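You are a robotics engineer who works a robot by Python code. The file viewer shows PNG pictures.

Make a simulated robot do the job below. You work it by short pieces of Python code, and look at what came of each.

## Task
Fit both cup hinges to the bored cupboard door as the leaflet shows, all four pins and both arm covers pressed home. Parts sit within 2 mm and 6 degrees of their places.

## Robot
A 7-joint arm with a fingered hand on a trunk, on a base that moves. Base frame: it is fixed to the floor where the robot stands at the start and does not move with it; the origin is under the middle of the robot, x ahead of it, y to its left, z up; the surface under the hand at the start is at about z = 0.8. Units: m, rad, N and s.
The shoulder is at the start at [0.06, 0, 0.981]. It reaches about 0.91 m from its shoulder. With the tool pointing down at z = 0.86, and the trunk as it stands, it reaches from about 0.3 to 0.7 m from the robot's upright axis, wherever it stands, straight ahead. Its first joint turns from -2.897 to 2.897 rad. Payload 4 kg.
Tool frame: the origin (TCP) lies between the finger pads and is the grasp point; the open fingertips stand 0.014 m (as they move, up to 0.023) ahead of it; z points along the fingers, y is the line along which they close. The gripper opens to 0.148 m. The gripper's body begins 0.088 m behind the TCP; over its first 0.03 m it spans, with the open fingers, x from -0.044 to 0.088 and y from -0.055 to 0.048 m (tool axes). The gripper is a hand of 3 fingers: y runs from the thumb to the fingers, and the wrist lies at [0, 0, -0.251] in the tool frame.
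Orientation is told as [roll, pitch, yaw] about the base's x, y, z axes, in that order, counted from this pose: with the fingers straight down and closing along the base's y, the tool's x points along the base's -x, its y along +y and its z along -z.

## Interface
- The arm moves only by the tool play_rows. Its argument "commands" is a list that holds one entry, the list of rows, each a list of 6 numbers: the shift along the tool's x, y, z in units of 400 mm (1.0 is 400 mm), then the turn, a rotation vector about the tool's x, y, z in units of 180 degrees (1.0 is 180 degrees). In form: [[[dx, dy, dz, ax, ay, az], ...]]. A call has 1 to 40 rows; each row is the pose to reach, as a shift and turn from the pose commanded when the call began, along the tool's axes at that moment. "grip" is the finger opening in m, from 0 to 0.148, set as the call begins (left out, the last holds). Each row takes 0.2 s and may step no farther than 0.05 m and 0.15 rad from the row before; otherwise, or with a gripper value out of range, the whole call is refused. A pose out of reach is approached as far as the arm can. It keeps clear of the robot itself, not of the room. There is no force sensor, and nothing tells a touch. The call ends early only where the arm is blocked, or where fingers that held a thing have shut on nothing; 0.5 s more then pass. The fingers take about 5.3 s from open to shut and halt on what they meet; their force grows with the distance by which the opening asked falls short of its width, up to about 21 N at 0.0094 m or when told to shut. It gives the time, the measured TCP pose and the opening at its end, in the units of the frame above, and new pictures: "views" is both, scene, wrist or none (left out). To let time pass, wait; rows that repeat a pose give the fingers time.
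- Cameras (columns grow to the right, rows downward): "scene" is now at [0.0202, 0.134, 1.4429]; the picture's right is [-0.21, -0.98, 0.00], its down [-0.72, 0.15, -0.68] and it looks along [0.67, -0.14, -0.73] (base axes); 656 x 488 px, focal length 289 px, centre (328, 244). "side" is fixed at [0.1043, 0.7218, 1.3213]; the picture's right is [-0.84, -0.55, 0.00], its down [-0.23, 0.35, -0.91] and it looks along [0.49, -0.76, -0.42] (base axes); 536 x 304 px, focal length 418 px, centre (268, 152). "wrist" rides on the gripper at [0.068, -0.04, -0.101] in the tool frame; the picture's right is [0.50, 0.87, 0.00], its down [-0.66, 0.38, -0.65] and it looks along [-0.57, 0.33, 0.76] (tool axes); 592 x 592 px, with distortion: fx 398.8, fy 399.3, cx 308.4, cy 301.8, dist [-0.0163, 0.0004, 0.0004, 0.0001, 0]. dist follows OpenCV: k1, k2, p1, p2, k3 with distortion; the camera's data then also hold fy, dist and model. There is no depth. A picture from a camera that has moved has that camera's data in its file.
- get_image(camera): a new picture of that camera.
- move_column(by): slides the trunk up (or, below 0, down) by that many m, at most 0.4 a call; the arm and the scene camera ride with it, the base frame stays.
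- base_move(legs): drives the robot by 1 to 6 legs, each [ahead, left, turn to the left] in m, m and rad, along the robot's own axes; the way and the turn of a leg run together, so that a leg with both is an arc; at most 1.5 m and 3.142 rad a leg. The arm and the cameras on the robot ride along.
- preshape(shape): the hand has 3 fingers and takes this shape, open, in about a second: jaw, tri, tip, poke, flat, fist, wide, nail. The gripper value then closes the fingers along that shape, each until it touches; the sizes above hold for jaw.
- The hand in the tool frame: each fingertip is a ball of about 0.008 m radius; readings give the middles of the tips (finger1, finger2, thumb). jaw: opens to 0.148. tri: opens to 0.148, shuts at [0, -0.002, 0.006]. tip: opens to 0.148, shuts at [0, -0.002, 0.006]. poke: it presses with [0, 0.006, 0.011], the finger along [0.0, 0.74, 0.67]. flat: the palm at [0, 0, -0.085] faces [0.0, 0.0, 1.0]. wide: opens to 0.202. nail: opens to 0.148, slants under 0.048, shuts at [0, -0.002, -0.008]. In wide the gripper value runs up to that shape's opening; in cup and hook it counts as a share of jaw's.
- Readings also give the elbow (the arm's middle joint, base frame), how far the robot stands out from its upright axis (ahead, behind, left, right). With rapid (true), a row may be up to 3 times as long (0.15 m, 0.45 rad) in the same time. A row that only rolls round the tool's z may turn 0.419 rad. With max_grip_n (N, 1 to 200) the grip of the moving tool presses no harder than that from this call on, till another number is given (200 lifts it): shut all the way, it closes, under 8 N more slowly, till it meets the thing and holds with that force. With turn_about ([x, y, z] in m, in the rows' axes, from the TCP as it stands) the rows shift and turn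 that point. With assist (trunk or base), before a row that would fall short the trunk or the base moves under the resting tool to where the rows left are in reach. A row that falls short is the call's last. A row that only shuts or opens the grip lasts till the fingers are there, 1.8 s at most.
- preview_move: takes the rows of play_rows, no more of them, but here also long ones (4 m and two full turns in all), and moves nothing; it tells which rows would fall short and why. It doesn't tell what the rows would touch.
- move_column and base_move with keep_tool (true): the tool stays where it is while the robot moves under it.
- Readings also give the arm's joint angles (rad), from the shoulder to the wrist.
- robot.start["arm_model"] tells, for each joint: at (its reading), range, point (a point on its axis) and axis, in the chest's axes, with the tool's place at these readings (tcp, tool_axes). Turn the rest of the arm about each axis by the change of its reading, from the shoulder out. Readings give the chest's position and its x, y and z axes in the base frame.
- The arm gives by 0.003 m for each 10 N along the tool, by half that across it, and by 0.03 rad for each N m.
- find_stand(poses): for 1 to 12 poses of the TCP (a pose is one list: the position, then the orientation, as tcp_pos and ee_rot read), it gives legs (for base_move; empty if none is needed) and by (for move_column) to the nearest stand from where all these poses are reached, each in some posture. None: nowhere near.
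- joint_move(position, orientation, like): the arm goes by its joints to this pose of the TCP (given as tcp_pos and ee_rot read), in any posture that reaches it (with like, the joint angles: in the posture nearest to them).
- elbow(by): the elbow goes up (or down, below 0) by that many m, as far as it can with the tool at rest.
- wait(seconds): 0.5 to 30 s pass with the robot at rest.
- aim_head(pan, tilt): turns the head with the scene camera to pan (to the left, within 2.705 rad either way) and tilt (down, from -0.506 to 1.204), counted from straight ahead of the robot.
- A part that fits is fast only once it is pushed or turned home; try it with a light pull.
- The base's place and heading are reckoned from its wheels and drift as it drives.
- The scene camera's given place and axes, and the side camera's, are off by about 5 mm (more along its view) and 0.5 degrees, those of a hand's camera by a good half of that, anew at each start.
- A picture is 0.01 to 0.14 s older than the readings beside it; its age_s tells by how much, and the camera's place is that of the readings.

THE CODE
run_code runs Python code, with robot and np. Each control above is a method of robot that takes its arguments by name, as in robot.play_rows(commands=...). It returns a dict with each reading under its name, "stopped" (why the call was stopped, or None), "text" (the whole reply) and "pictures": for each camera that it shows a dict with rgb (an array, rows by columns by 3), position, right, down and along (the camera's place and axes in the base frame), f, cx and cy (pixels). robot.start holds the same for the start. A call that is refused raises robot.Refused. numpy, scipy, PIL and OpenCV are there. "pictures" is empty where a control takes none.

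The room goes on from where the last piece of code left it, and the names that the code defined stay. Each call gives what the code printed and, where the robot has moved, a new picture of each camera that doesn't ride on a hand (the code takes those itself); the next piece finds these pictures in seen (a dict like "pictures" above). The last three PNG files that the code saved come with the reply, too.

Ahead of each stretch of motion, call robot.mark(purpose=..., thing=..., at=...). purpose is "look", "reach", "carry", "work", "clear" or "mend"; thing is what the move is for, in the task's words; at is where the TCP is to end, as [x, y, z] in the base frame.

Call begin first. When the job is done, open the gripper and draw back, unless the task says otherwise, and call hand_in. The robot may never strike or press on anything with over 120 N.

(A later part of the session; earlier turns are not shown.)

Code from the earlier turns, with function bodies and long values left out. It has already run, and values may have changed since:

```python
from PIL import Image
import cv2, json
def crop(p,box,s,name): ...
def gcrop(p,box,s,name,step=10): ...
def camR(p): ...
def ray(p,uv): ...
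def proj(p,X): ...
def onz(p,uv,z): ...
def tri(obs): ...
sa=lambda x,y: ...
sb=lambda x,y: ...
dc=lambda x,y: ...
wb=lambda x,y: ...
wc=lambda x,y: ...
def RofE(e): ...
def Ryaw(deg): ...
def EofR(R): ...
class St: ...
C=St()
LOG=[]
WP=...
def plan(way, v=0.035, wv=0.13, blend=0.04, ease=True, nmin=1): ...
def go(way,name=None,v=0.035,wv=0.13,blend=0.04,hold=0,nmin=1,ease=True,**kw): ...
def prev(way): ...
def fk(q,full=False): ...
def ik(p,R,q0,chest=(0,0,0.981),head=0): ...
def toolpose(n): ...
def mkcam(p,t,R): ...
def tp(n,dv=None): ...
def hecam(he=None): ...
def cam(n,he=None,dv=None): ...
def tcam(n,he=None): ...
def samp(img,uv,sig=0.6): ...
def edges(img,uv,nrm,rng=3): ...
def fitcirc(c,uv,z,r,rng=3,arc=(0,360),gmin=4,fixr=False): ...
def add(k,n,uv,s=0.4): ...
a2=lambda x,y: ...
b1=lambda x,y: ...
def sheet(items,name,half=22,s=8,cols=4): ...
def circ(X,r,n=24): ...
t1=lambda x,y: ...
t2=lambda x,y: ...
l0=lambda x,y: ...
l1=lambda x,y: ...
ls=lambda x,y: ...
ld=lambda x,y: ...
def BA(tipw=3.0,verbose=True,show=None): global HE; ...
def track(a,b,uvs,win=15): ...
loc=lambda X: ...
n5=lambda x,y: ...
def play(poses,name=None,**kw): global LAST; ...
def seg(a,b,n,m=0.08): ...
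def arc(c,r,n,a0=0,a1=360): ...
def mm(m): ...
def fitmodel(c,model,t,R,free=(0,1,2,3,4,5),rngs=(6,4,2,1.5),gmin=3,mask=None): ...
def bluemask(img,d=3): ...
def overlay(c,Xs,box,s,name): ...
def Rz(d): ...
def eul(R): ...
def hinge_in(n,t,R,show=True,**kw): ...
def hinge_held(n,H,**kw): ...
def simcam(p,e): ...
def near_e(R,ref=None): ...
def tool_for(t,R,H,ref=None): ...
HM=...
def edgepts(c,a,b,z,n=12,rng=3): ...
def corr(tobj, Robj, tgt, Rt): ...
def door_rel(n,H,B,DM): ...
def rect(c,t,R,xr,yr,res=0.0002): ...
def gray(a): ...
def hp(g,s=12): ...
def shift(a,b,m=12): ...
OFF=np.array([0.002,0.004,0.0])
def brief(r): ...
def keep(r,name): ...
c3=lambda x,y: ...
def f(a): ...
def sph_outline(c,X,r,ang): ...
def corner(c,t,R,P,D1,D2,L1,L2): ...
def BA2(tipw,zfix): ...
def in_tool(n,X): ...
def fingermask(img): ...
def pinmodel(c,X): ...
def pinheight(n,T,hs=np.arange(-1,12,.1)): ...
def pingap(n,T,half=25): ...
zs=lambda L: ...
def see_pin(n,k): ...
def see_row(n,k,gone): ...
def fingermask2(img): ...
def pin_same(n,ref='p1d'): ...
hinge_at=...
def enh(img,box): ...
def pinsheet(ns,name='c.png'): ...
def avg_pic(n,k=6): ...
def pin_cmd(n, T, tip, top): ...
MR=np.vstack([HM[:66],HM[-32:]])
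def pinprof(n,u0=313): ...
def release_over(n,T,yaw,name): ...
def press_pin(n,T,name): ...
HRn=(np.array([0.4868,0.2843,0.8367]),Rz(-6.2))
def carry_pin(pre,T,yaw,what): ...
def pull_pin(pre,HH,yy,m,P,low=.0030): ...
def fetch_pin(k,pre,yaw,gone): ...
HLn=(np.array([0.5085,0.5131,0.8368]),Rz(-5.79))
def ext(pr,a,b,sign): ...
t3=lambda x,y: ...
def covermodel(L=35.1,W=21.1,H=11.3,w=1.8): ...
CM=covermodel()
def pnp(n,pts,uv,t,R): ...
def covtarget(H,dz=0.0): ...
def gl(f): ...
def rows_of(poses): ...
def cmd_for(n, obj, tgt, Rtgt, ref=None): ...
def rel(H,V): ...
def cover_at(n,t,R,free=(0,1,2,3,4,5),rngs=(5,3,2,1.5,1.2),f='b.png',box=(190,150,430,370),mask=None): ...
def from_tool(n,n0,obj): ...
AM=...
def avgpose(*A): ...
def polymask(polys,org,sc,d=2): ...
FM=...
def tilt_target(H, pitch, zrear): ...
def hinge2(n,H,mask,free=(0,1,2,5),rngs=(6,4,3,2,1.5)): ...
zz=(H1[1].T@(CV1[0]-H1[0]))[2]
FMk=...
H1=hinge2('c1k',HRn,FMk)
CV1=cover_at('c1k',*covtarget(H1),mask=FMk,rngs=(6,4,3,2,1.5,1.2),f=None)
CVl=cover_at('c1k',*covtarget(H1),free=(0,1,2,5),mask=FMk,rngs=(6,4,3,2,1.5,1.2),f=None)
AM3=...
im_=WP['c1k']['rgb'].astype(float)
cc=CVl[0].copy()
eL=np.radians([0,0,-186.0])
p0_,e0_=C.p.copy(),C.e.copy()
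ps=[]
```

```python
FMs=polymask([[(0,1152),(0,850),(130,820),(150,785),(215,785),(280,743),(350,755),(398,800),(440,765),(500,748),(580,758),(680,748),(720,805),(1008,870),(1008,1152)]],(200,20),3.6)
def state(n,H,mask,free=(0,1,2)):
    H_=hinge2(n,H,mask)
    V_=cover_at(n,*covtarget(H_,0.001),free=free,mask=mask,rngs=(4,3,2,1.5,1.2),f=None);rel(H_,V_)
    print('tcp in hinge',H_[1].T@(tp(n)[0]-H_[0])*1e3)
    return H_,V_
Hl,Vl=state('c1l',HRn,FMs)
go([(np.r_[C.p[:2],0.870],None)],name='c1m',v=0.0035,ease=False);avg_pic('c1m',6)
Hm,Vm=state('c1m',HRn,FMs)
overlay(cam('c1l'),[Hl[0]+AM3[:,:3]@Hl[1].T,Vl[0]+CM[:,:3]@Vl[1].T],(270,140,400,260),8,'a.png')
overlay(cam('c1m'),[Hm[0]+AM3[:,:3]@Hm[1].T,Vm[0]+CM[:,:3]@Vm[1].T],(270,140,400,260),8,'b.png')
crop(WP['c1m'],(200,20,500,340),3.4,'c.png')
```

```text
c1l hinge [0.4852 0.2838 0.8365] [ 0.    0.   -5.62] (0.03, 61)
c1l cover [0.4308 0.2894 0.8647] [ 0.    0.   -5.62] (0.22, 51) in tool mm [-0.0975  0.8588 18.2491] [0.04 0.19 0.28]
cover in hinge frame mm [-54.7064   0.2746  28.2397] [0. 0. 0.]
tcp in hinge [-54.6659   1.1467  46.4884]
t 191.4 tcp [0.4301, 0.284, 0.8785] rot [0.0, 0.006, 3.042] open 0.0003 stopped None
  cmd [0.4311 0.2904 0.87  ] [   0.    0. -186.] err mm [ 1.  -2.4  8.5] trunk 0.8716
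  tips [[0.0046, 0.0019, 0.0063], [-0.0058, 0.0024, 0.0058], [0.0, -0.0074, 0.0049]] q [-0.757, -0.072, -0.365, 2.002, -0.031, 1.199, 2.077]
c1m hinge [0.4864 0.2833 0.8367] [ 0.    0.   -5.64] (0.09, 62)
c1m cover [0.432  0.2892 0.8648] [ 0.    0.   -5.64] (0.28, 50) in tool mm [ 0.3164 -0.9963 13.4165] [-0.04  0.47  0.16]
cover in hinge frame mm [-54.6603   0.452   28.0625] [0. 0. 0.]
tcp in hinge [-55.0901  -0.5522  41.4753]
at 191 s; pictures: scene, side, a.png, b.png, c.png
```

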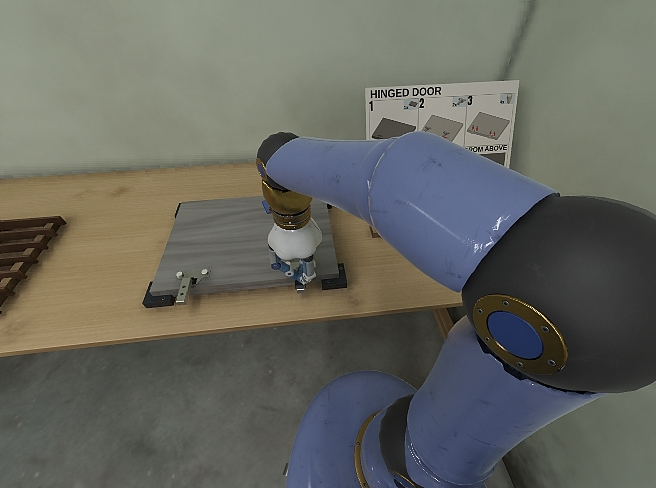

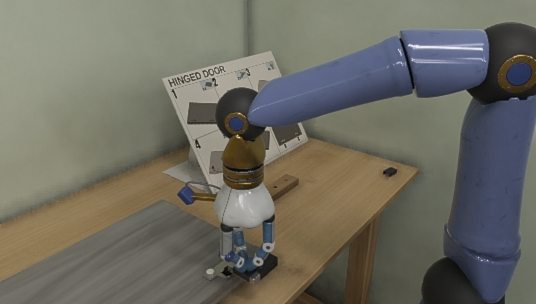

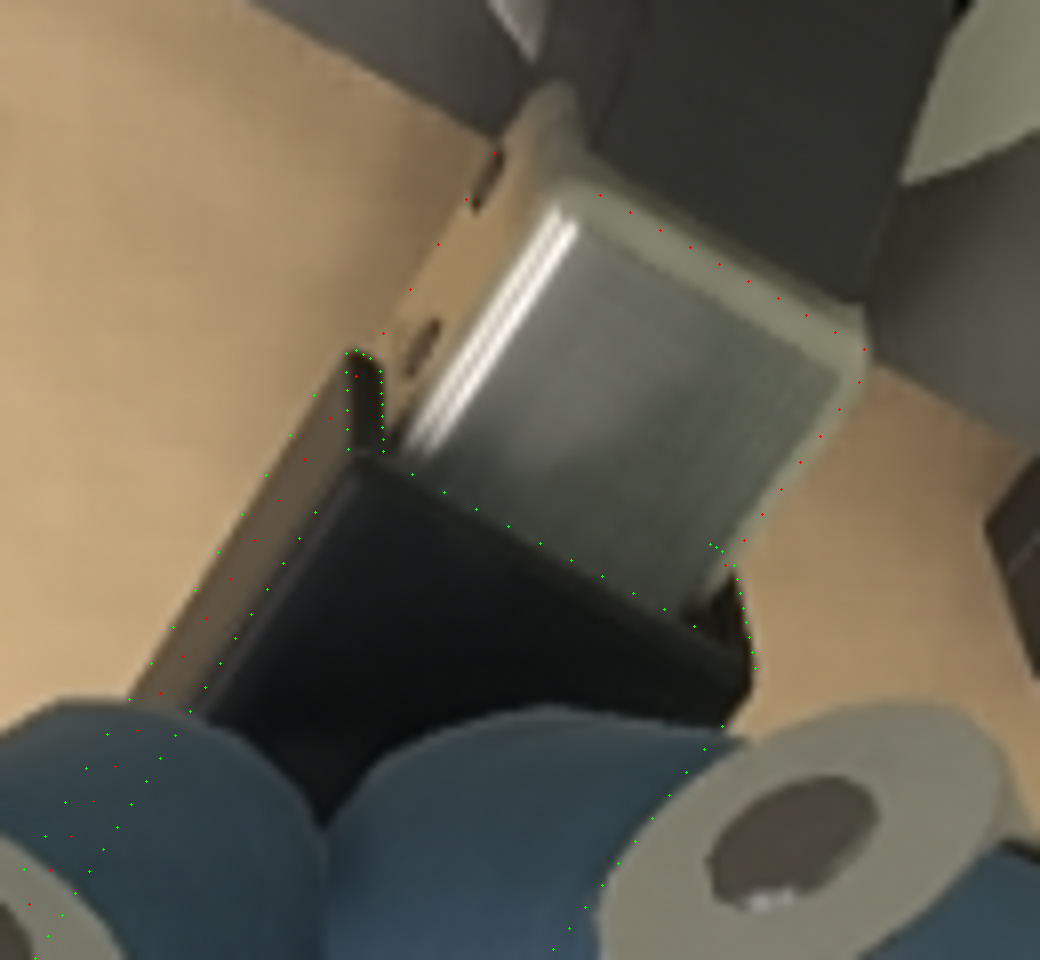

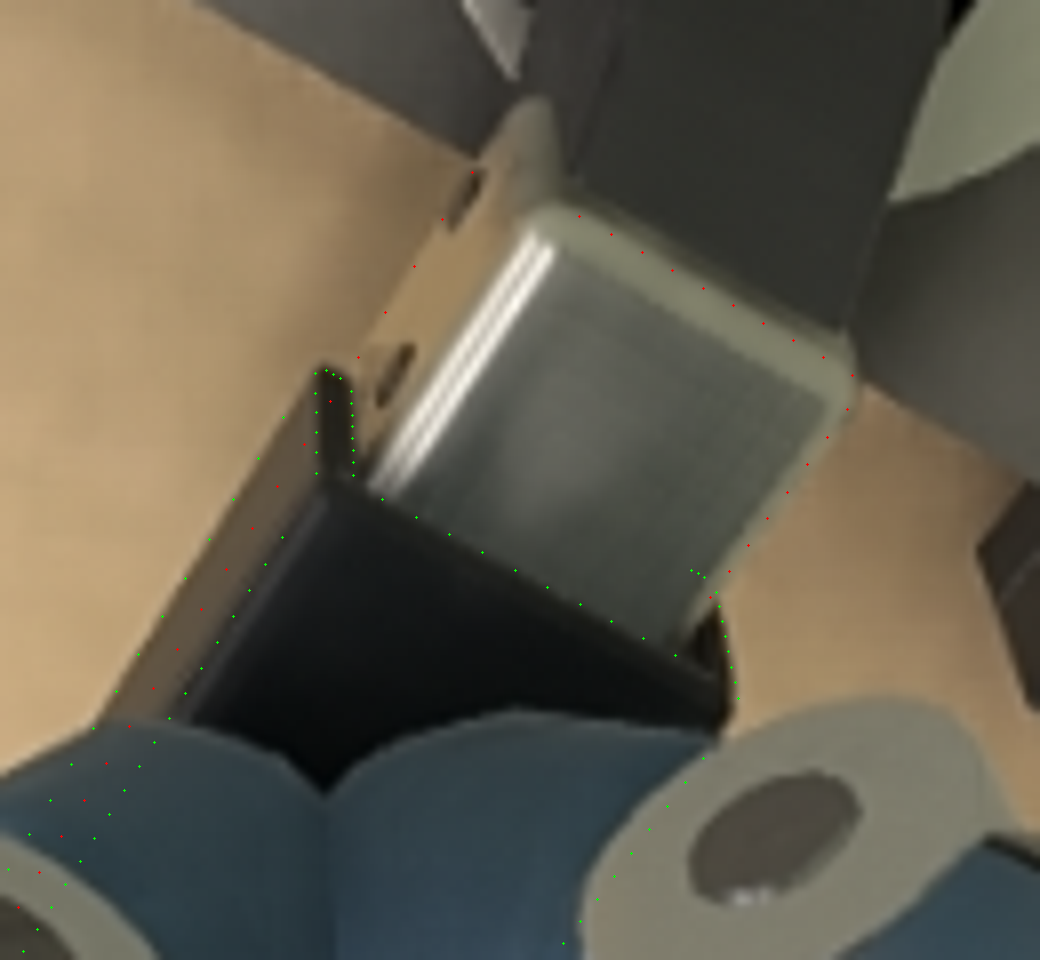

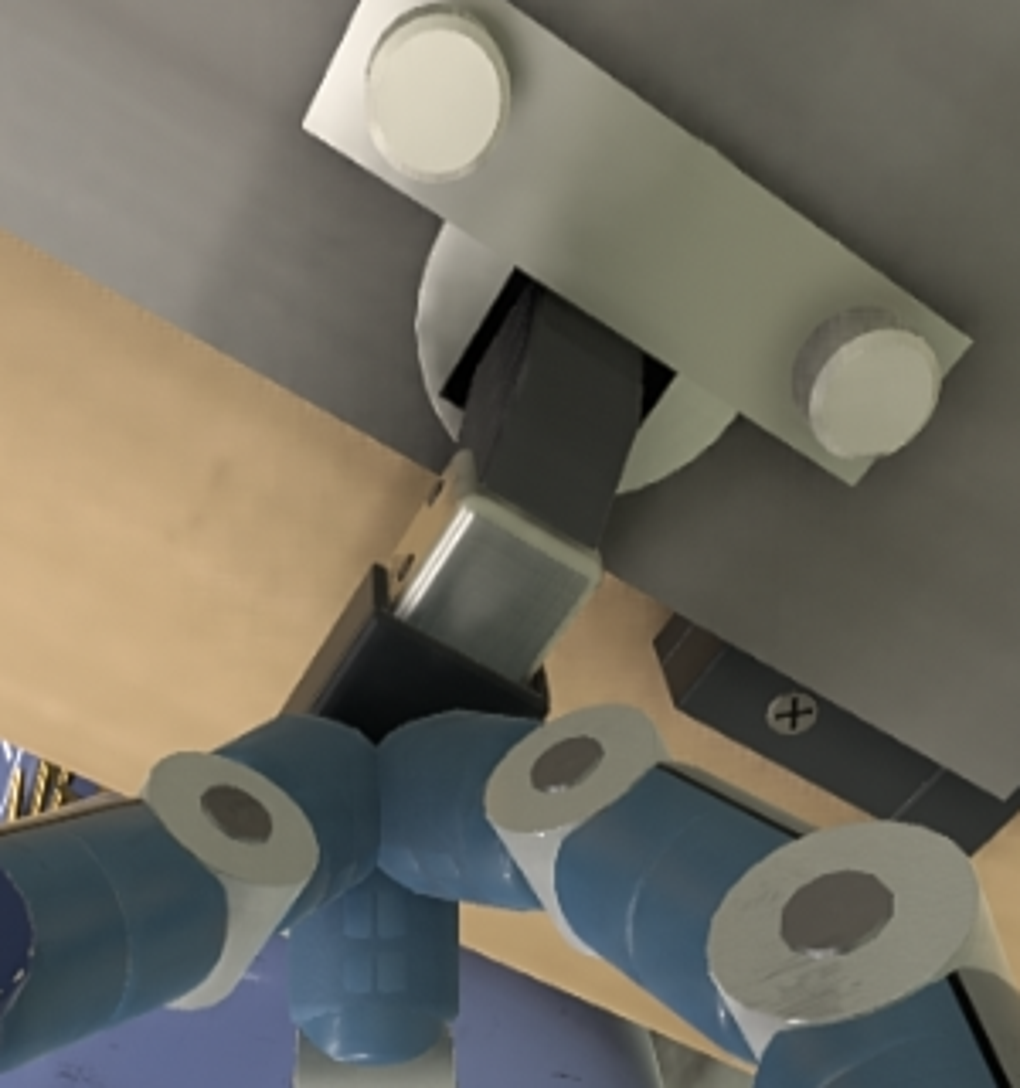

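```python
def planeview(n,O,U,Vv,ur,vr,s=20,gam=0.6):
    c_=cam(n);us=np.arange(ur[0],ur[1],1/s);vs=np.arange(vr[1],vr[0],-1/s)
    uu,vv=np.meshgrid(us,vs);X_=O+(uu.reshape(-1,1)*U+vv.reshape(-1,1)*Vv)/1e3
    px=proj(c_,X_).reshape(len(vs),len(us),2).astype('float32')-0.5
    o=cv2.remap(c_['rgb'],px[...,0],px[...,1],cv2.INTER_CUBIC)
    o=np.clip(255*(o/255.)**gam,0,255).astype('uint8')
    for v_ in range(int(vr[0]),int(vr[1])+1):
        y_=int((vr[1]-v_)*s);cv2.line(o,(0,y_),(12,y_),(255,0,0),1)
        if v_%2==0: cv2.putText(o,str(v_),(14,y_+4),0,0.4,(255,0,0))
        for u_ in range(int(ur[0]),int(ur[1])+1,5): cv2.circle(o,(int((u_-ur[0])*s),y_),1,(255,255,0),-1)
    return o
t_,R_=CV1
A_=planeview('c1k',t_+R_[:,1]*0.01055,-R_[:,0],R_[:,2],(-25,25),(-15,5))
t_,R_=H1
B_=planeview('c1k',t_+R_[:,1]*0.008,-R_[:,0],R_[:,2],(20,85),(5,30),s=1000/65.)[:,:1000]
Image.fromarray(np.vstack([A_,B_])).save('a.png')
Vb=cover_at('c1b',np.array([0.4631,-0.0358,0.8123]),Rz(70.2),free=(0,1,2,5),f=None)
t_,R_=Vb
A_=planeview('c1b',t_+R_[:,0]*0.01755,R_[:,1],R_[:,2],(-15,15),(-15,5),s=25)
t_,R_=Vm
B_=planeview('c1m',t_+R_[:,0]*0.01755,R_[:,1],R_[:,2],(-15,15),(-15,5),s=25)
Image.fromarray(np.vstack([A_,B_])).save('b.png')
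```

```text
c1b cover [ 0.4632 -0.0358  0.8123] [ 0.    0.   70.09] (0.11, 104) in tool mm [ 0.003  -5.4927  4.0625] [-0.14 -0.14  0.15]
at 191 s; pictures: a.png, b.png
```

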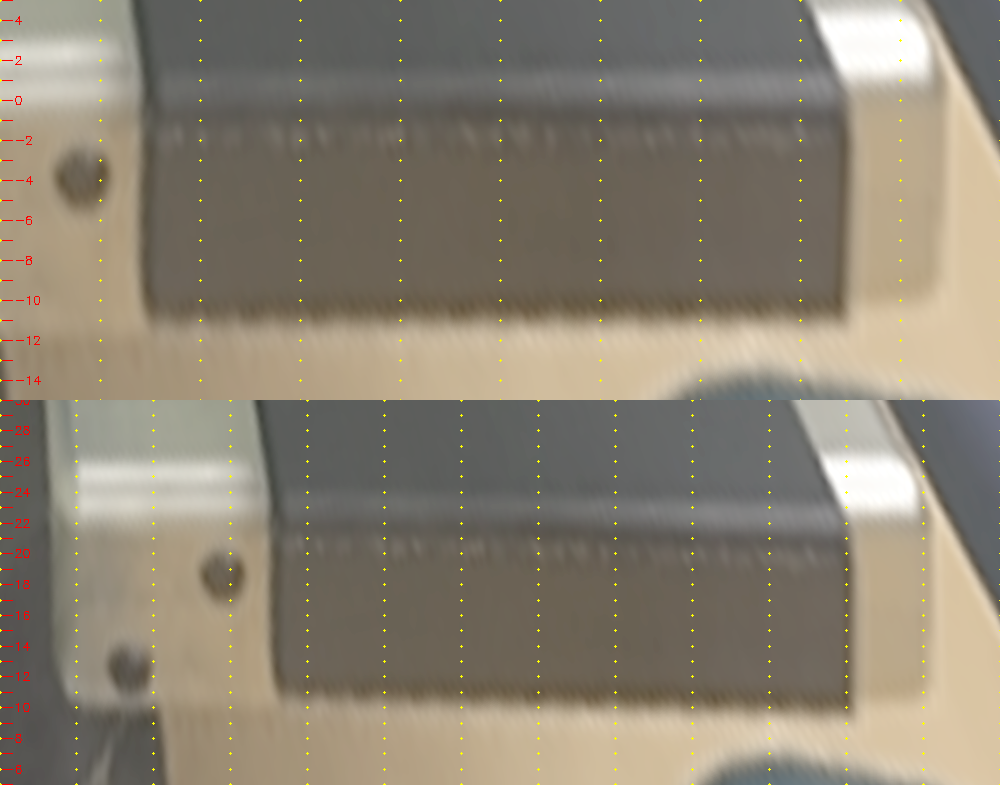

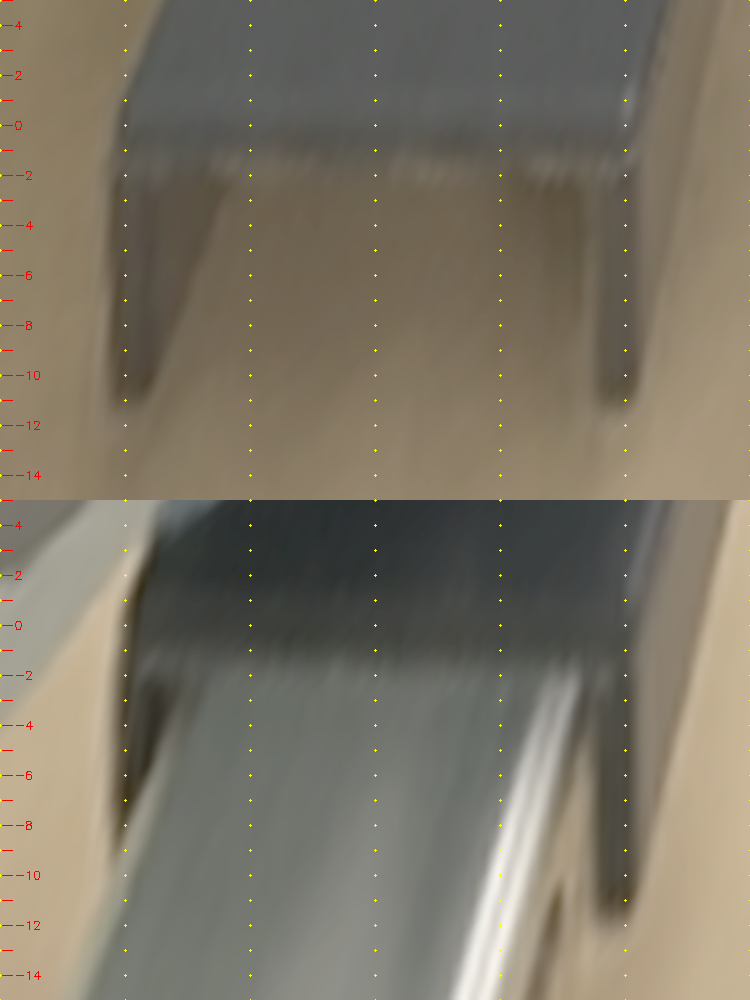

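```python
print(list(WP.keys()))
print(HM[-32::8,:3]*1e3)
for i_,(p_,e_,r_) in enumerate(LOG):
    print(i_,r_['t'],np.round(p_,4),np.round(np.degrees(e_),1),'dz',round((r_['tcp_pos'][2]-p_[2])*1e3,1),'open',r_['opening'],[k for k,v in WP.items() if 'cp' in v and np.allclose(v['cp'],p_) and np.allclose(v['ce'],e_)])
```

```text
['w0', 'w1', 'w2', 'w2b', 'w3', 'w4', 'w5', 'w6', 'w7', 'w8', 'w9', 'w10', 'w11', 'w12', 'w13', 'w14', 'w15', 'w16', 'w17', 'w18', 'w19', 'w20', 'w21', 'w22', 'w23', 'p1a', 'p1b', 'p1c', 'p1d', 'p1e', 'p1f', 'p1g', 'p1h', 'p1i', 'p1j', 'p1k', 'p1l', 'p1m', 'p2a', 'p2b', 'p2c', 'p2e', 'p2f', 'p2g', 'p2h', 'p2l', 'p2l2', 'p2m', 'p2n', 'p3a', 'p3b', 'p3c', 'p3e', 'p3f', 'p3g', 'p3h', 'p3k', 'p3l', 'p3m', 'p4a', 'p4b', 'p4c', 'p4c2', 'p4b2', 'p4e', 'p4f', 'p4g', 'p4h', 'p4l', 'p4m', 'p4n', 'c1a', 'c1b', 'c1c', 'c1d', 'c1e', 'c1f', 'c1g', 'c1h', 'c1i', 'c1j', 'c1k', 'c1l', 'c1m']
[[-43.95   0.    24.2 ]
 [-50.85   0.    24.2 ]
 [-60.95   0.    24.2 ]
 [-67.85   0.    24.2 ]]
0 2.9 [0.45 0.04 0.99] [  0.   0. -70.] dz -0.4 open 0.0744 ['w1']
1 4.8 [0.479 0.088 0.885] [  0.   0. -97.] dz 0.6 open 0.0744 ['w2', 'w2b']
2 7.2 [0.4114 0.0159 0.86  ] [   0.    0. -103.] dz -0.4 open 0.0487 ['w3']
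3 8.5 [0.4099 0.0153 0.8355] [   0.     0.  -103.2] dz -1.2 open 0.0424 ['w4']
4 11.0 [0.4099 0.0153 0.8355] [   0.     0.  -103.2] dz -0.8 open 0.0221 ['w4']
5 12.7 [0.4129 0.0253 0.8855] [   0.    0. -105.] dz -0.2 open 0.0229 ['w5']
6 16.0 [0.468 0.225 0.897] [  -6.6    2.6 -181.1] dz -0.8 open 0.0224 ['w6']
7 17.5 [0.4366 0.2803 0.8723] [  -6.7    2.8 -185.7] dz 0.3 open 0.0229 ['w7']
8 18.9 [0.4371 0.2803 0.8622] [  -6.6    2.2 -185.9] dz 0.1 open 0.0228 ['w8']
9 20.1 [0.4371 0.2798 0.8564] [  -6.6    2.2 -185.6] dz 0.6 open 0.0223 ['w9']
10 21.4 [0.4375 0.2798 0.8564] [  -6.1   -2.3 -185.6] dz 0.6 open 0.0229 ['w10']
11 22.2 [0.4375 0.28   0.8589] [  -6.1   -2.3 -185.6] dz 0.1 open 0.0227 ['w11']
12 22.8 [0.4375 0.2799 0.8571] [  -6.1   -2.3 -185.6] dz 2.0 open 0.0227 ['w12']
13 24.1 [0.4375 0.2799 0.8571] [  -6.1   -2.3 -185.6] dz 0.7 open 0.0454 ['w12']
14 25.5 [0.4395 0.2799 0.9021] [  -6.1   -2.3 -185.6] dz -0.5 open 0.0484 ['w13']
15 29.0 [0.56  0.24  0.915] [  0.   0. -85.] dz -0.4 open 0.0484 ['w14', 'w15']
16 41.4 [0.8703 0.1504 0.872 ] [ 0.   0.  33.7] dz -1.2 open 0.0487 ['w16']
17 42.9 [0.8732 0.1517 0.836 ] [ 0.   0.  33.3] dz -1.2 open 0.0413 ['w17', 'w18']
18 45.0 [0.8732 0.1517 0.836 ] [ 0.   0.  33.3] dz -0.9 open 0.0228 ['w17', 'w18']
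19 50.5 [0.71  0.385 0.907] [   0.    0. -110.] dz -0.5 open 0.023 ['w19']
20 55.1 [0.4889 0.4537 0.897 ] [  -6.5    3.6 -181.5] dz -1.2 open 0.023 ['w20']
21 56.8 [0.4599 0.5108 0.8732] [  -6.6    3.7 -185.5] dz -1.1 open 0.023 ['w21']
22 58.8 [0.4605 0.5108 0.8587] [  -6.7    3.9 -185.6] dz -1.0 open 0.023 ['w22']
23 59.0 [0.4605 0.5107 0.8579] [  -6.7    3.9 -185.6] dz -0.2 open 0.023 []
24 61.8 [0.4625 0.5107 0.9029] [  -6.7    3.9 -185.6] dz -0.7 open 0.047 ['w23']
25 65.4 [0.5804 0.0544 0.856 ] [   0.    0. -105.] dz -0.9 open 0.0289 ['p1a']
26 67.1 [0.5823 0.056  0.8289] [   0.    0. -105.] dz 3.8 open 0.0291 ['p1b']
27 67.9 [0.5811 0.0571 0.8321] [   0.    0. -105.] dz 1.5 open 0.0275 ['p1c']
28 70.1 [0.5811 0.0571 0.8321] [   0.    0. -105.] dz 1.2 open 0.01 ['p1c']
29 71.8 [0.5811 0.0571 0.8601] [   0.    0. -105.] dz 1.7 open 0.01 ['p1d']
30 74.4 [0.4895 0.3082 0.877 ] [   0.    0. -108.] dz 0.5 open 0.0096 ['p1e']
31 76.1 [0.4886 0.3091 0.8567] [   0.    0. -108.] dz 2.2 open 0.0098 ['p1f']
32 77.1 [0.4889 0.3099 0.8557] [   0.    0. -108.] dz 1.7 open 0.0105 ['p1g']
33 78.7 [0.4892 0.3101 0.8489] [   0.    0. -108.] dz 4.6 open 0.0104 ['p1h']
34 80.1 [0.4892 0.3101 0.8679] [   0.    0. -108.] dz -0.5 open 0.0203 ['p1i']
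35 83.5 [0.4895 0.31   0.8509] [   0.    0. -108.] dz 9.0 open 0.0001 ['p1j']
36 84.2 [0.4895 0.31   0.8479] [   0.    0. -108.] dz 11.9 open 0.0001 ['p1k']
37 85.1 [0.4895 0.3101 0.8625] [   0.    0. -108.] dz -2.2 open 0.0001 []
38 87.5 [0.4895 0.3101 0.852 ] [   0.    0. -108.] dz 0.0 open 0.0203 ['p1l']
39 88.8 [0.4895 0.3101 0.852 ] [   0.    0. -108.] dz 0.2 open 0.0081 ['p1l']
40 89.9 [0.4895 0.3101 0.8545] [   0.    0. -108.] dz -0.2 open 0.0074 ['p1m']
41 91.2 [0.4895 0.3101 0.8545] [   0.    0. -108.] dz -0.3 open 0.0231 ['p1m']
42 94.3 [0.5785 0.0118 0.853 ] [  0.   0. -84.] dz 2.6 open 0.0285 ['p2a']
43 95.7 [0.5774 0.0128 0.8308] [  0.   0. -84.] dz 1.8 open 0.0289 ['p2b', 'p2c']
44 97.9 [0.5774 0.0128 0.8308] [  0.   0. -84.] dz 1.3 open 0.0105 ['p2b', 'p2c']
45 101.1 [0.4835 0.2583 0.873 ] [  0.   0. -84.] dz 0.4 open 0.009 ['p2e']
46 103.0 [0.4847 0.2584 0.8543] [ -2.8   0.6 -84. ] dz 3.3 open 0.0099 ['p2f']
47 104.7 [0.4845 0.2578 0.8693] [  0.   0. -84.] dz 0.7 open 0.0191 ['p2g']
48 107.8 [0.4845 0.2587 0.8478] [  0.   0. -84.] dz 10.8 open 0.0 ['p2h']
49 108.5 [0.4845 0.2587 0.8603] [  0.   0. -84.] dz -1.3 open 0.0 []
50 110.8 [0.4845 0.2587 0.85  ] [  0.   0. -84.] dz 1.9 open 0.0214 ['p2l', 'p2l2']
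51 112.3 [0.4845 0.2587 0.85  ] [  0.   0. -84.] dz 1.6 open 0.0113 ['p2l', 'p2l2']
52 113.3 [0.4845 0.2587 0.8528] [  0.   0. -84.] dz 0.9 open 0.0089 ['p2m']
53 116.2 [0.4845 0.2587 0.8828] [  0.   0. -84.] dz 1.8 open 0.0287 ['p2n']
54 118.8 [ 0.5733 -0.0321  0.853 ] [   0.    0. -108.] dz 0.6 open 0.0287 ['p3a']
55 120.2 [ 0.5731 -0.0323  0.8315] [   0.    0. -108.] dz 2.1 open 0.0287 ['p3b', 'p3c']
56 122.3 [ 0.5731 -0.0323  0.8315] [   0.    0. -108.] dz 2.0 open 0.0112 ['p3b', 'p3c']
57 127.4 [0.5099 0.5394 0.874 ] [   0.    0. -108.] dz 1.1 open 0.0109 ['p3e']
58 129.3 [0.5109 0.5395 0.8557] [   0.    0. -108.] dz 2.5 open 0.0109 ['p3f']
59 130.9 [0.5106 0.5393 0.8707] [   0.    0. -108.] dz 0.6 open 0.0183 ['p3g']
60 134.4 [0.511  0.5389 0.8486] [   0.    0. -108.] dz 10.4 open 0.0004 ['p3h']
61 135.1 [0.511  0.5389 0.8456] [   0.    0. -108.] dz 13.4 open 0.0004 ['p3k']
62 136.0 [0.511  0.5389 0.8611] [   0.    0. -108.] dz -1.7 open 0.0004 []
63 138.0 [0.511  0.5389 0.8516] [   0.    0. -108.] dz 0.4 open 0.0217 ['p3l']
64 140.9 [0.511  0.5389 0.8544] [   0.    0. -108.] dz 2.5 open 0.01 ['p3m']
65 145.3 [ 0.5694 -0.0768  0.862 ] [  0.   0. -84.] dz 0.5 open 0.0287 ['p4a']
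66 146.7 [ 0.569  -0.0768  0.83  ] [  0.   0. -84.] dz 2.4 open 0.0291 ['p4b', 'p4c2']
67 149.1 [ 0.569  -0.0768  0.83  ] [  0.   0. -84.] dz 2.0 open 0.0144 ['p4b', 'p4c2']
68 150.6 [ 0.5688 -0.0769  0.8309] [  0.   0. -84.] dz 1.8 open 0.0195 ['p4c', 'p4b2']
69 152.2 [ 0.5688 -0.0769  0.8309] [  0.   0. -84.] dz 2.3 open 0.0114 ['p4c', 'p4b2']
70 157.2 [0.506  0.4876 0.874 ] [  0.   0. -84.] dz 1.1 open 0.0114 ['p4e']
71 159.4 [0.5071 0.4889 0.8554] [  0.   0. -84.] dz 1.2 open 0.0115 ['p4f']
72 160.8 [0.5059 0.4875 0.8704] [  0.   0. -84.] dz -0.4 open 0.0186 ['p4g']
73 164.3 [0.506  0.4872 0.8474] [  0.   0. -84.] dz 11.2 open 0.0 ['p4h']
74 165.2 [0.506  0.4872 0.8614] [  0.   0. -84.] dz -1.2 open 0.0 []
75 167.4 [0.506  0.4872 0.8513] [  0.   0. -84.] dz 0.9 open 0.021 ['p4l']
76 170.3 [0.506  0.4872 0.8541] [  0.   0. -84.] dz 0.6 open 0.0082 ['p4m']
77 171.8 [0.506  0.4872 0.8891] [  0.   0. -84.] dz -0.6 open 0.0399 ['p4n']
78 175.3 [ 0.4695 -0.0383  0.842 ] [   0.     0.  -109.9] dz 1.3 open 0.0483 ['c1a']
79 176.6 [ 0.468  -0.0373  0.8152] [   0.     0.  -110.1] dz 2.2 open 0.0483 ['c1b']
80 178.8 [ 0.468  -0.0373  0.8146] [   0.     0.  -110.1] dz 2.8 open 0.0297 ['c1c']
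81 179.9 [ 0.468  -0.0373  0.8306] [   0.     0.  -110.1] dz -17.3 open 0.033 ['c1e']
82 181.2 [ 0.468  -0.0373  0.8306] [   0.     0.  -110.1] dz 2.0 open 0.0287 ['c1e']
83 184.1 [0.4347 0.2851 0.8817] [  -2.8    0.4 -179.6] dz 0.1 open 0.028 ['c1f']
84 184.9 [0.4351 0.2861 0.8758] [  -2.2    0.9 -178.6] dz 0.4 open 0.0271 ['c1g', 'c1h']
85 186.1 [0.4361 0.2905 0.8791] [   4.9    7.2 -162.5] dz 1.9 open 0.0256 ['c1i']
86 186.9 [0.4358 0.29   0.8715] [   5.1    7.1 -163.8] dz 1.4 open 0.0261 ['c1j', 'c1k']
87 188.4 [0.4358 0.29   0.8715] [   5.1    7.1 -163.8] dz 1.3 open 0.0396 ['c1j', 'c1k']
88 190.1 [0.4311 0.2904 0.883 ] [   0.    0. -186.] dz 0.3 open 0.0003 ['c1l']
89 191.4 [0.4311 0.2904 0.87  ] [   0.    0. -186.] dz 8.5 open 0.0003 ['c1m']
at 191 s; pictures: none, as the robot has not moved
```

```python
crop(WP['w8'],(220,170,400,350),6,'a.png')
def around(n,X,r=45,s=6):
    u_=proj(cam(n),X).astype(int);im=Image.fromarray(WP[n]['rgb']).crop((u_[0]-r,u_[1]-r,u_[0]+r,u_[1]+r));return np.array(im.resize((2*r*s,2*r*s),Image.BICUBIC))
XR=np.array(HRn[0])+HRn[1]@[-0.055,0,0.024];XL=np.array(HLn[0])+HLn[1]@[-0.055,0,0.024]
for n_,X_ in [('p1l',XR),('p2l',XR),('p3l',XL),('p4l',XL),('p2n',XR),('p4n',XL),('w13',XR),('w23',XL)]: print(n_,proj(cam(n_),X_))
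Image.fromarray(np.vstack([np.hstack([around('p2l',XR,55,5),around('p4l',XL,55,5)]),np.hstack([around('p2n',XR,55,5),around('p4n',XL,55,5)])])).save('b.png')
```

```text
p1l [130.5358 308.2453]
p2l [209.4849  98.8738]
p3l [134.1706 311.1917]
p4l [208.1077 104.8167]
p2n [231.3979  74.7557]
p4n [234.4068  69.1014]
w13 [293.1688 221.2895]
w23 [293.5251 234.2536]
at 191 s; pictures: a.png, b.png
```

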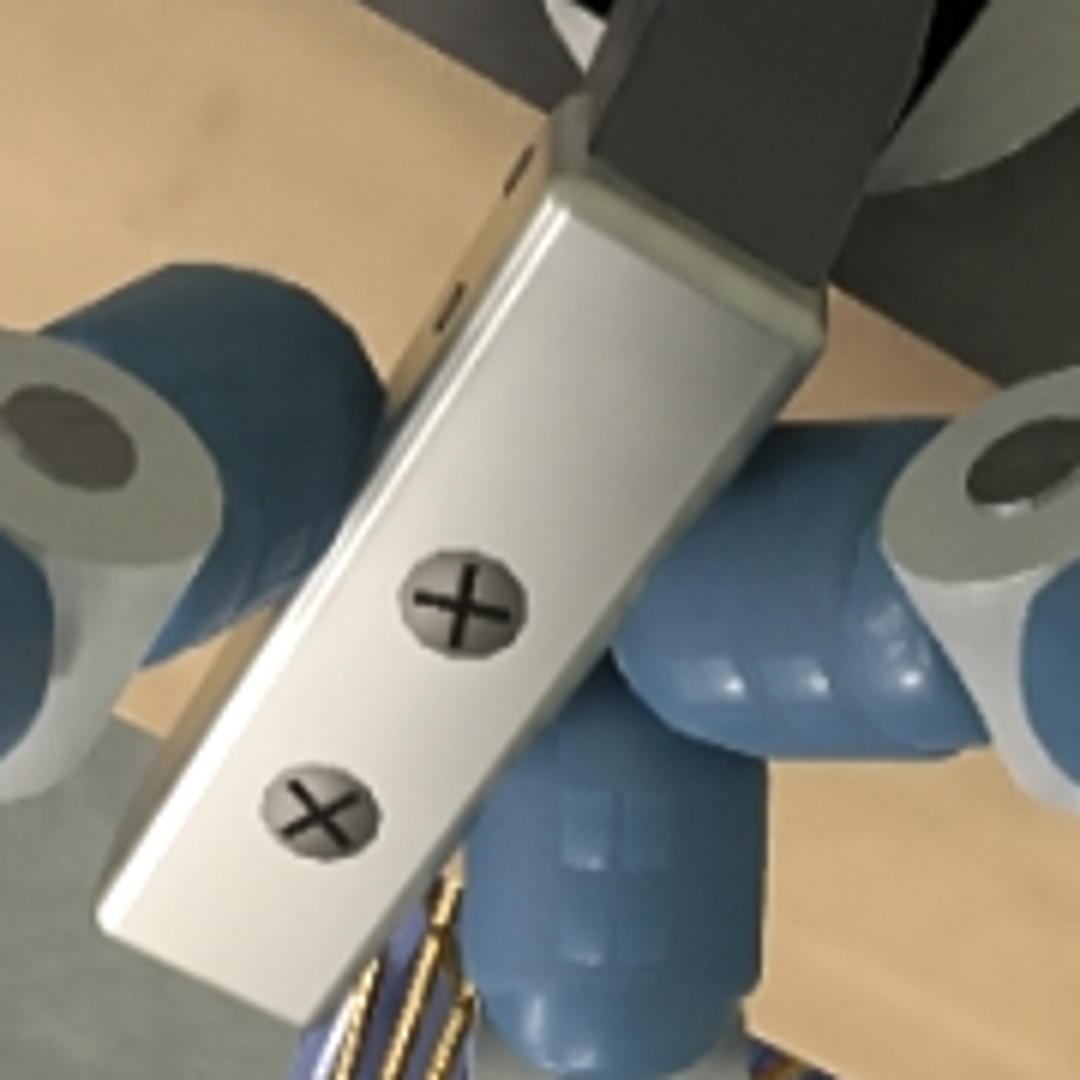

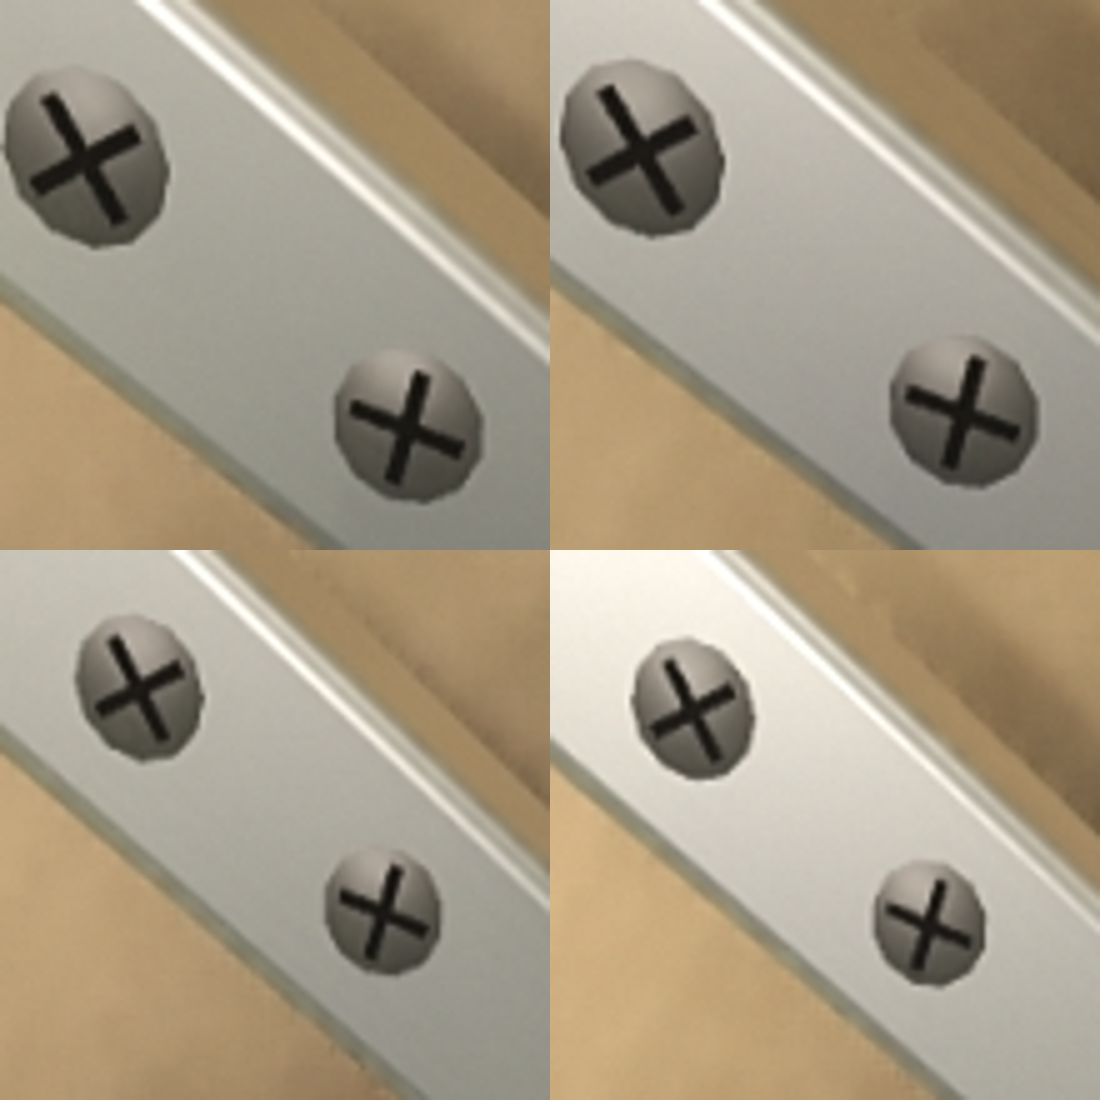

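```python
for ns,H_,sg in [(['p1h','p1i','p1j','p1l'],HRn,1),(['p2f','p2g','p2h','p2l'],HRn,-1),(['p3f','p3g','p3h','p3l'],HLn,1),(['p4f','p4g','p4h','p4l'],HLn,-1)]:
    for n_ in ns:
        try:
            Hh=hinge_at(n_,*H_,m=MR,show=False)
            pinheight(n_,Hh[0]+Hh[1]@[0,sg*0.026,0])
        except Exception as ex: print(n_,ex)
```

```text
p1h hinge [0.4871 0.284  0.8367] [ 0.    0.   -5.39] (0.1, 23)
p1h pin underside above seat mm 5.0 [np.float64(5.2), np.float64(5.7), np.float64(5.0)]
p1i hinge [0.4873 0.2839 0.8371] [ 0.    0.   -5.73] (0.1, 42)
p1i pin underside above seat mm 5.2 [np.float64(4.7), np.float64(5.7), np.float64(5.5)]
p1j hinge [0.4866 0.2839 0.8372] [ 0.    0.   -5.68] (0.07, 29)
p1j pin underside above seat mm -0.1 [np.float64(-0.2), np.float64(0.5), np.float64(-0.9)]
p1l hinge [0.4867 0.2834 0.8368] [ 0.   0.  -5.8] (0.09, 36)
p1l pin underside above seat mm -0.4 [np.float64(-0.8), np.float64(-0.2), np.float64(-0.1)]
p2f hinge [0.4869 0.2835 0.8369] [ 0.    0.   -5.85] (0.1, 68)
p2f pin underside above seat mm 4.2 [np.float64(3.8), np.float64(5.0), np.float64(4.2)]
p2g hinge [0.4871 0.2841 0.8365] [ 0.    0.   -5.71] (0.1, 84)
p2g pin underside above seat mm 6.4 [np.float64(6.4), np.float64(6.5), np.float64(6.3)]
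p2h hinge [0.4872 0.2835 0.8369] [ 0.    0.   -5.71] (0.1, 71)
p2h pin underside above seat mm -0.2 [np.float64(-0.2), np.float64(-1.0), np.float64(-1.0)]
p2l hinge [0.4873 0.2834 0.837 ] [ 0.    0.   -5.77] (0.1, 71)
p2l pin underside above seat mm -0.0 [np.float64(-0.4), np.float64(0.1), np.float64(-0.0)]
p3f hinge [0.5087 0.5129 0.8364] [ 0.    0.   -5.01] (0.1, 26)
p3f pin underside above seat mm 6.8 [np.float64(6.6), np.float64(7.0), np.float64(7.3)]
p3g hinge [0.5084 0.5132 0.8375] [ 0.    0.   -5.24] (0.09, 39)
p3g pin underside above seat mm 6.1 [np.float64(6.0), np.float64(6.2), np.float64(6.9)]
p3h hinge [0.5084 0.5131 0.8366] [ 0.    0.   -5.19] (0.1, 28)
p3h pin underside above seat mm -0.0 [np.float64(-0.3), np.float64(0.4), np.float64(-0.8)]
p3l hinge [0.5078 0.5131 0.8366] [ 0.    0.   -5.25] (0.1, 38)
p3l pin underside above seat mm 0.6 [np.float64(0.3), np.float64(0.7), np.float64(0.6)]
p4f hinge [0.5084 0.513  0.8358] [ 0.    0.   -5.21] (0.09, 68)
p4f pin underside above seat mm 7.7 [np.float64(7.1), np.float64(8.3), np.float64(7.7)]
p4g hinge [0.5084 0.5131 0.8369] [ 0.    0.   -5.26] (0.1, 81)
p4g pin underside above seat mm 7.8 [np.float64(7.5), np.float64(8.5), np.float64(7.6)]
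p4h hinge [0.5087 0.5127 0.8362] [ 0.    0.   -5.23] (0.1, 68)
p4h pin underside above seat mm -0.4 [np.float64(-0.4), np.float64(-1.0), np.float64(-1.0)]
p4l hinge [0.509  0.5129 0.8369] [ 0.    0.   -5.26] (0.1, 69)
p4l pin underside above seat mm 0.4 [np.float64(0.1), np.float64(0.5), np.float64(0.5)]
at 191 s; pictures: none, as the robot has not moved
```

```python
go([(np.r_[C.p[:2]+[0,0.0006],0.8645],None)],name='c1n',v=0.003,ease=False);avg_pic('c1n',6)
Hn,Vn=state('c1n',HRn,FMs)
overlay(cam('c1n'),[Hn[0]+AM3[:,:3]@Hn[1].T,Vn[0]+CM[:,:3]@Vn[1].T],(270,140,400,260),8,'b.png')
crop(WP['c1n'],(200,20,500,340),3.4,'c.png')
```

```text
t 192.2 tcp [0.4303, 0.2865, 0.8775] rot [-0.003, 0.013, 3.038] open 0.0003 stopped None
  cmd [0.4311 0.291  0.8645] [   0.    0. -186.] err mm [ 1.2 -0.5 13. ] trunk 0.871
  tips [[0.0054, 0.0036, 0.0057], [-0.0062, 0.0017, 0.0044], [-0.0001, -0.0054, 0.0048]] q [-0.756, -0.07, -0.363, 2.004, -0.031, 1.194, 2.077]
c1n hinge [0.4859 0.2847 0.8376] [ 0.    0.   -5.81] (0.07, 62)
c1n cover [0.4313 0.2908 0.8652] [ 0.    0.   -5.81] (0.31, 47) in tool mm [-0.3556 -1.1668 12.1767] [-0.13  0.71  0.09]
cover in hinge frame mm [-54.9514   0.4833  27.546 ] [0. 0. 0.]
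tcp in hinge [-54.7488  -0.7112  39.7235]
at 192 s; pictures: scene, side, b.png, c.png
```

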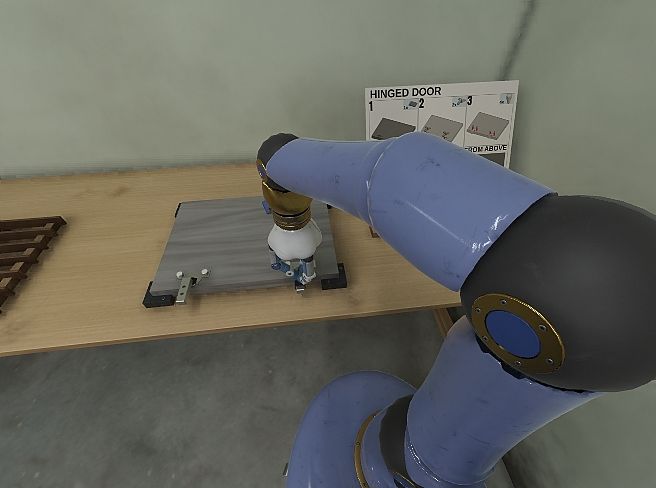

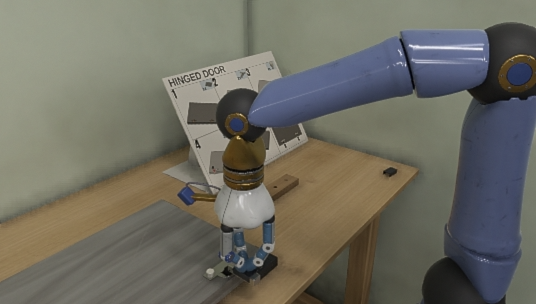

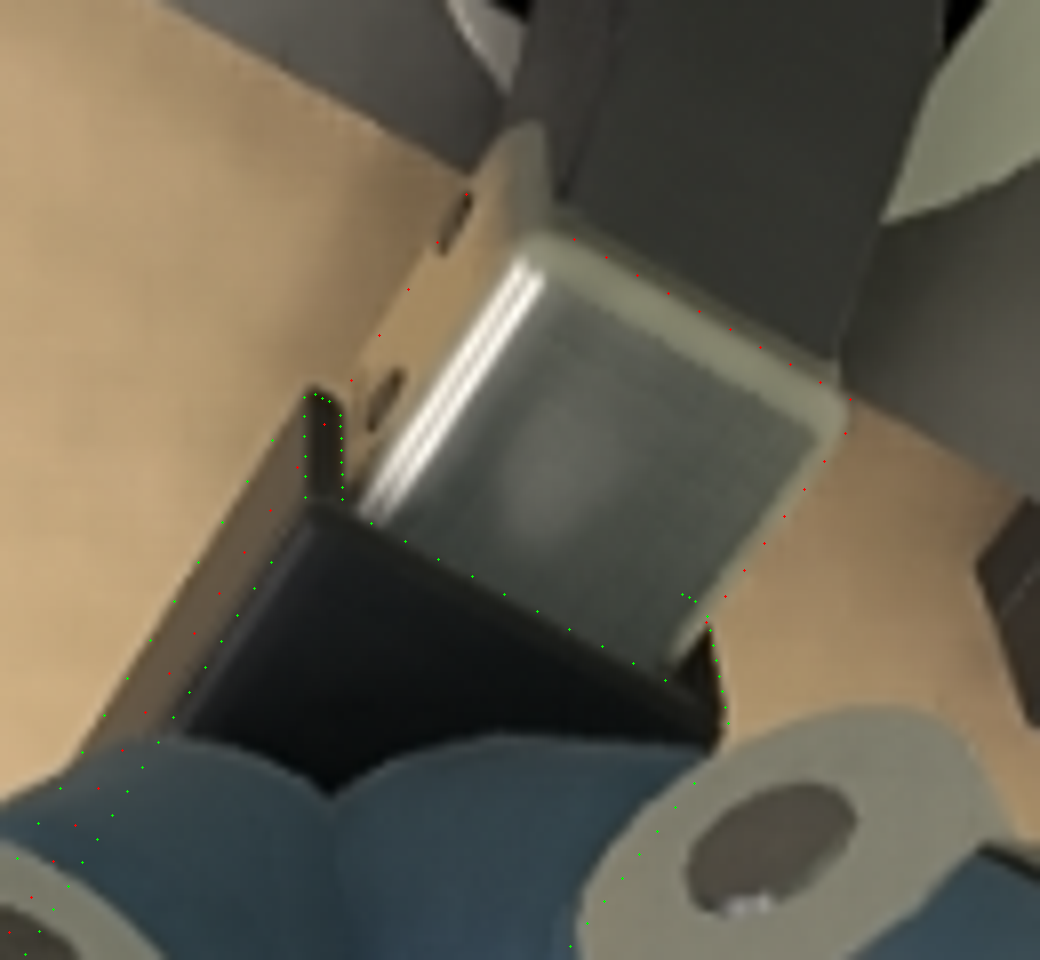

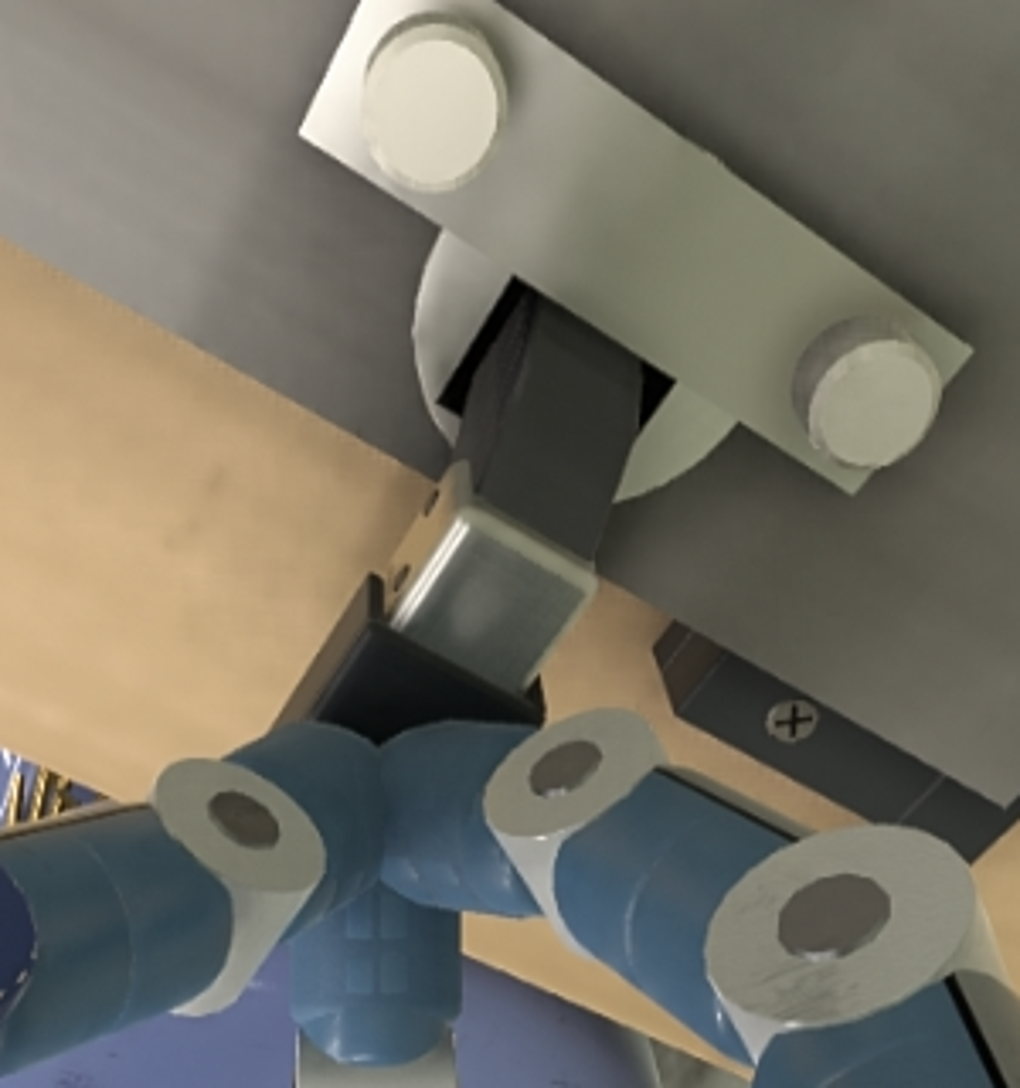

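```python
pp=np.r_[(np.array([0.4312,0.2903,0])+RofE(C.e)[:,1]*0.0058)[:2],0.8662];print(pp)
robot.mark(purpose='work',thing='first arm cover (light pull check)',at=[float(x) for x in pp+[0,0,0.0025]-OFF])
go([(np.r_[C.p[:2],0.8815],None)],v=0.009,ease=False)
a_=C.p.copy()
ps=[(np.r_[a_[:2]+(pp[:2]-a_[:2])*f_,z_],C.e.copy()) for f_,z_ in zip([.2,.4,.6,.8,.9,1,1,1,1],[.8825,.883,.883,.8825,.8815,.880,.876,.870,pp[2]])]
play(ps,name='c1o',grip=0.040);avg_pic('c1o',8)
Ho=hinge2('c1o',HRn,FMk)
Vo=cover_at('c1o',*covtarget(Ho,0.002),mask=FMk,rngs=(4,3,2,1.5,1.2),f=None);rel(Ho,Vo)
overlay(cam('c1o'),[Ho[0]+AM3[:,:3]@Ho[1].T,Vo[0]+CM[:,:3]@Vo[1].T],(220,160,400,340),6,'a.png')
```

```text
[0.4306 0.2845 0.8662]
t 193.1 tcp [0.4302, 0.2878, 0.8825] rot [0.001, 0.002, 3.041] open 0.0003 stopped None
  cmd [0.4311 0.291  0.8815] [   0.    0. -186.] err mm [1.1 0.8 1. ] trunk 0.8716
  tips [[0.0053, 0.0028, 0.0056], [-0.0048, 0.0021, 0.006], [-0.0001, -0.0054, 0.0048]] q [-0.754, -0.07, -0.36, 1.986, -0.026, 1.22, 2.077]
t 195.2 tcp [0.429, 0.2806, 0.8679] rot [0.001, 0.0, 3.041] open 0.0399 stopped None
  cmd [0.4306 0.2845 0.8662] [   0.    0. -186.] err mm [0.4 0.1 1.7] trunk 0.8719
  tips [[0.0234, 0.0141, 0.0053], [-0.0241, 0.0137, 0.0061], [-0.0002, -0.0275, 0.0057]] q [-0.74, -0.066, -0.367, 2.03, -0.026, 1.173, 2.058]
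c1o hinge [0.4854 0.2847 0.8361] [ 0.    0.   -5.99] (0.09, 58)
c1o cover [0.4307 0.2906 0.8632] [ 1.14  0.35 -6.64] (0.1, 103) in tool mm [-0.1793 -5.7269  3.541 ] [ 1.17  0.37 -0.77]
cover in hinge frame mm [-54.9813   0.1092  27.1682] [ 1.14  0.35 -0.65]
at 195 s; pictures: scene, side, a.png
```

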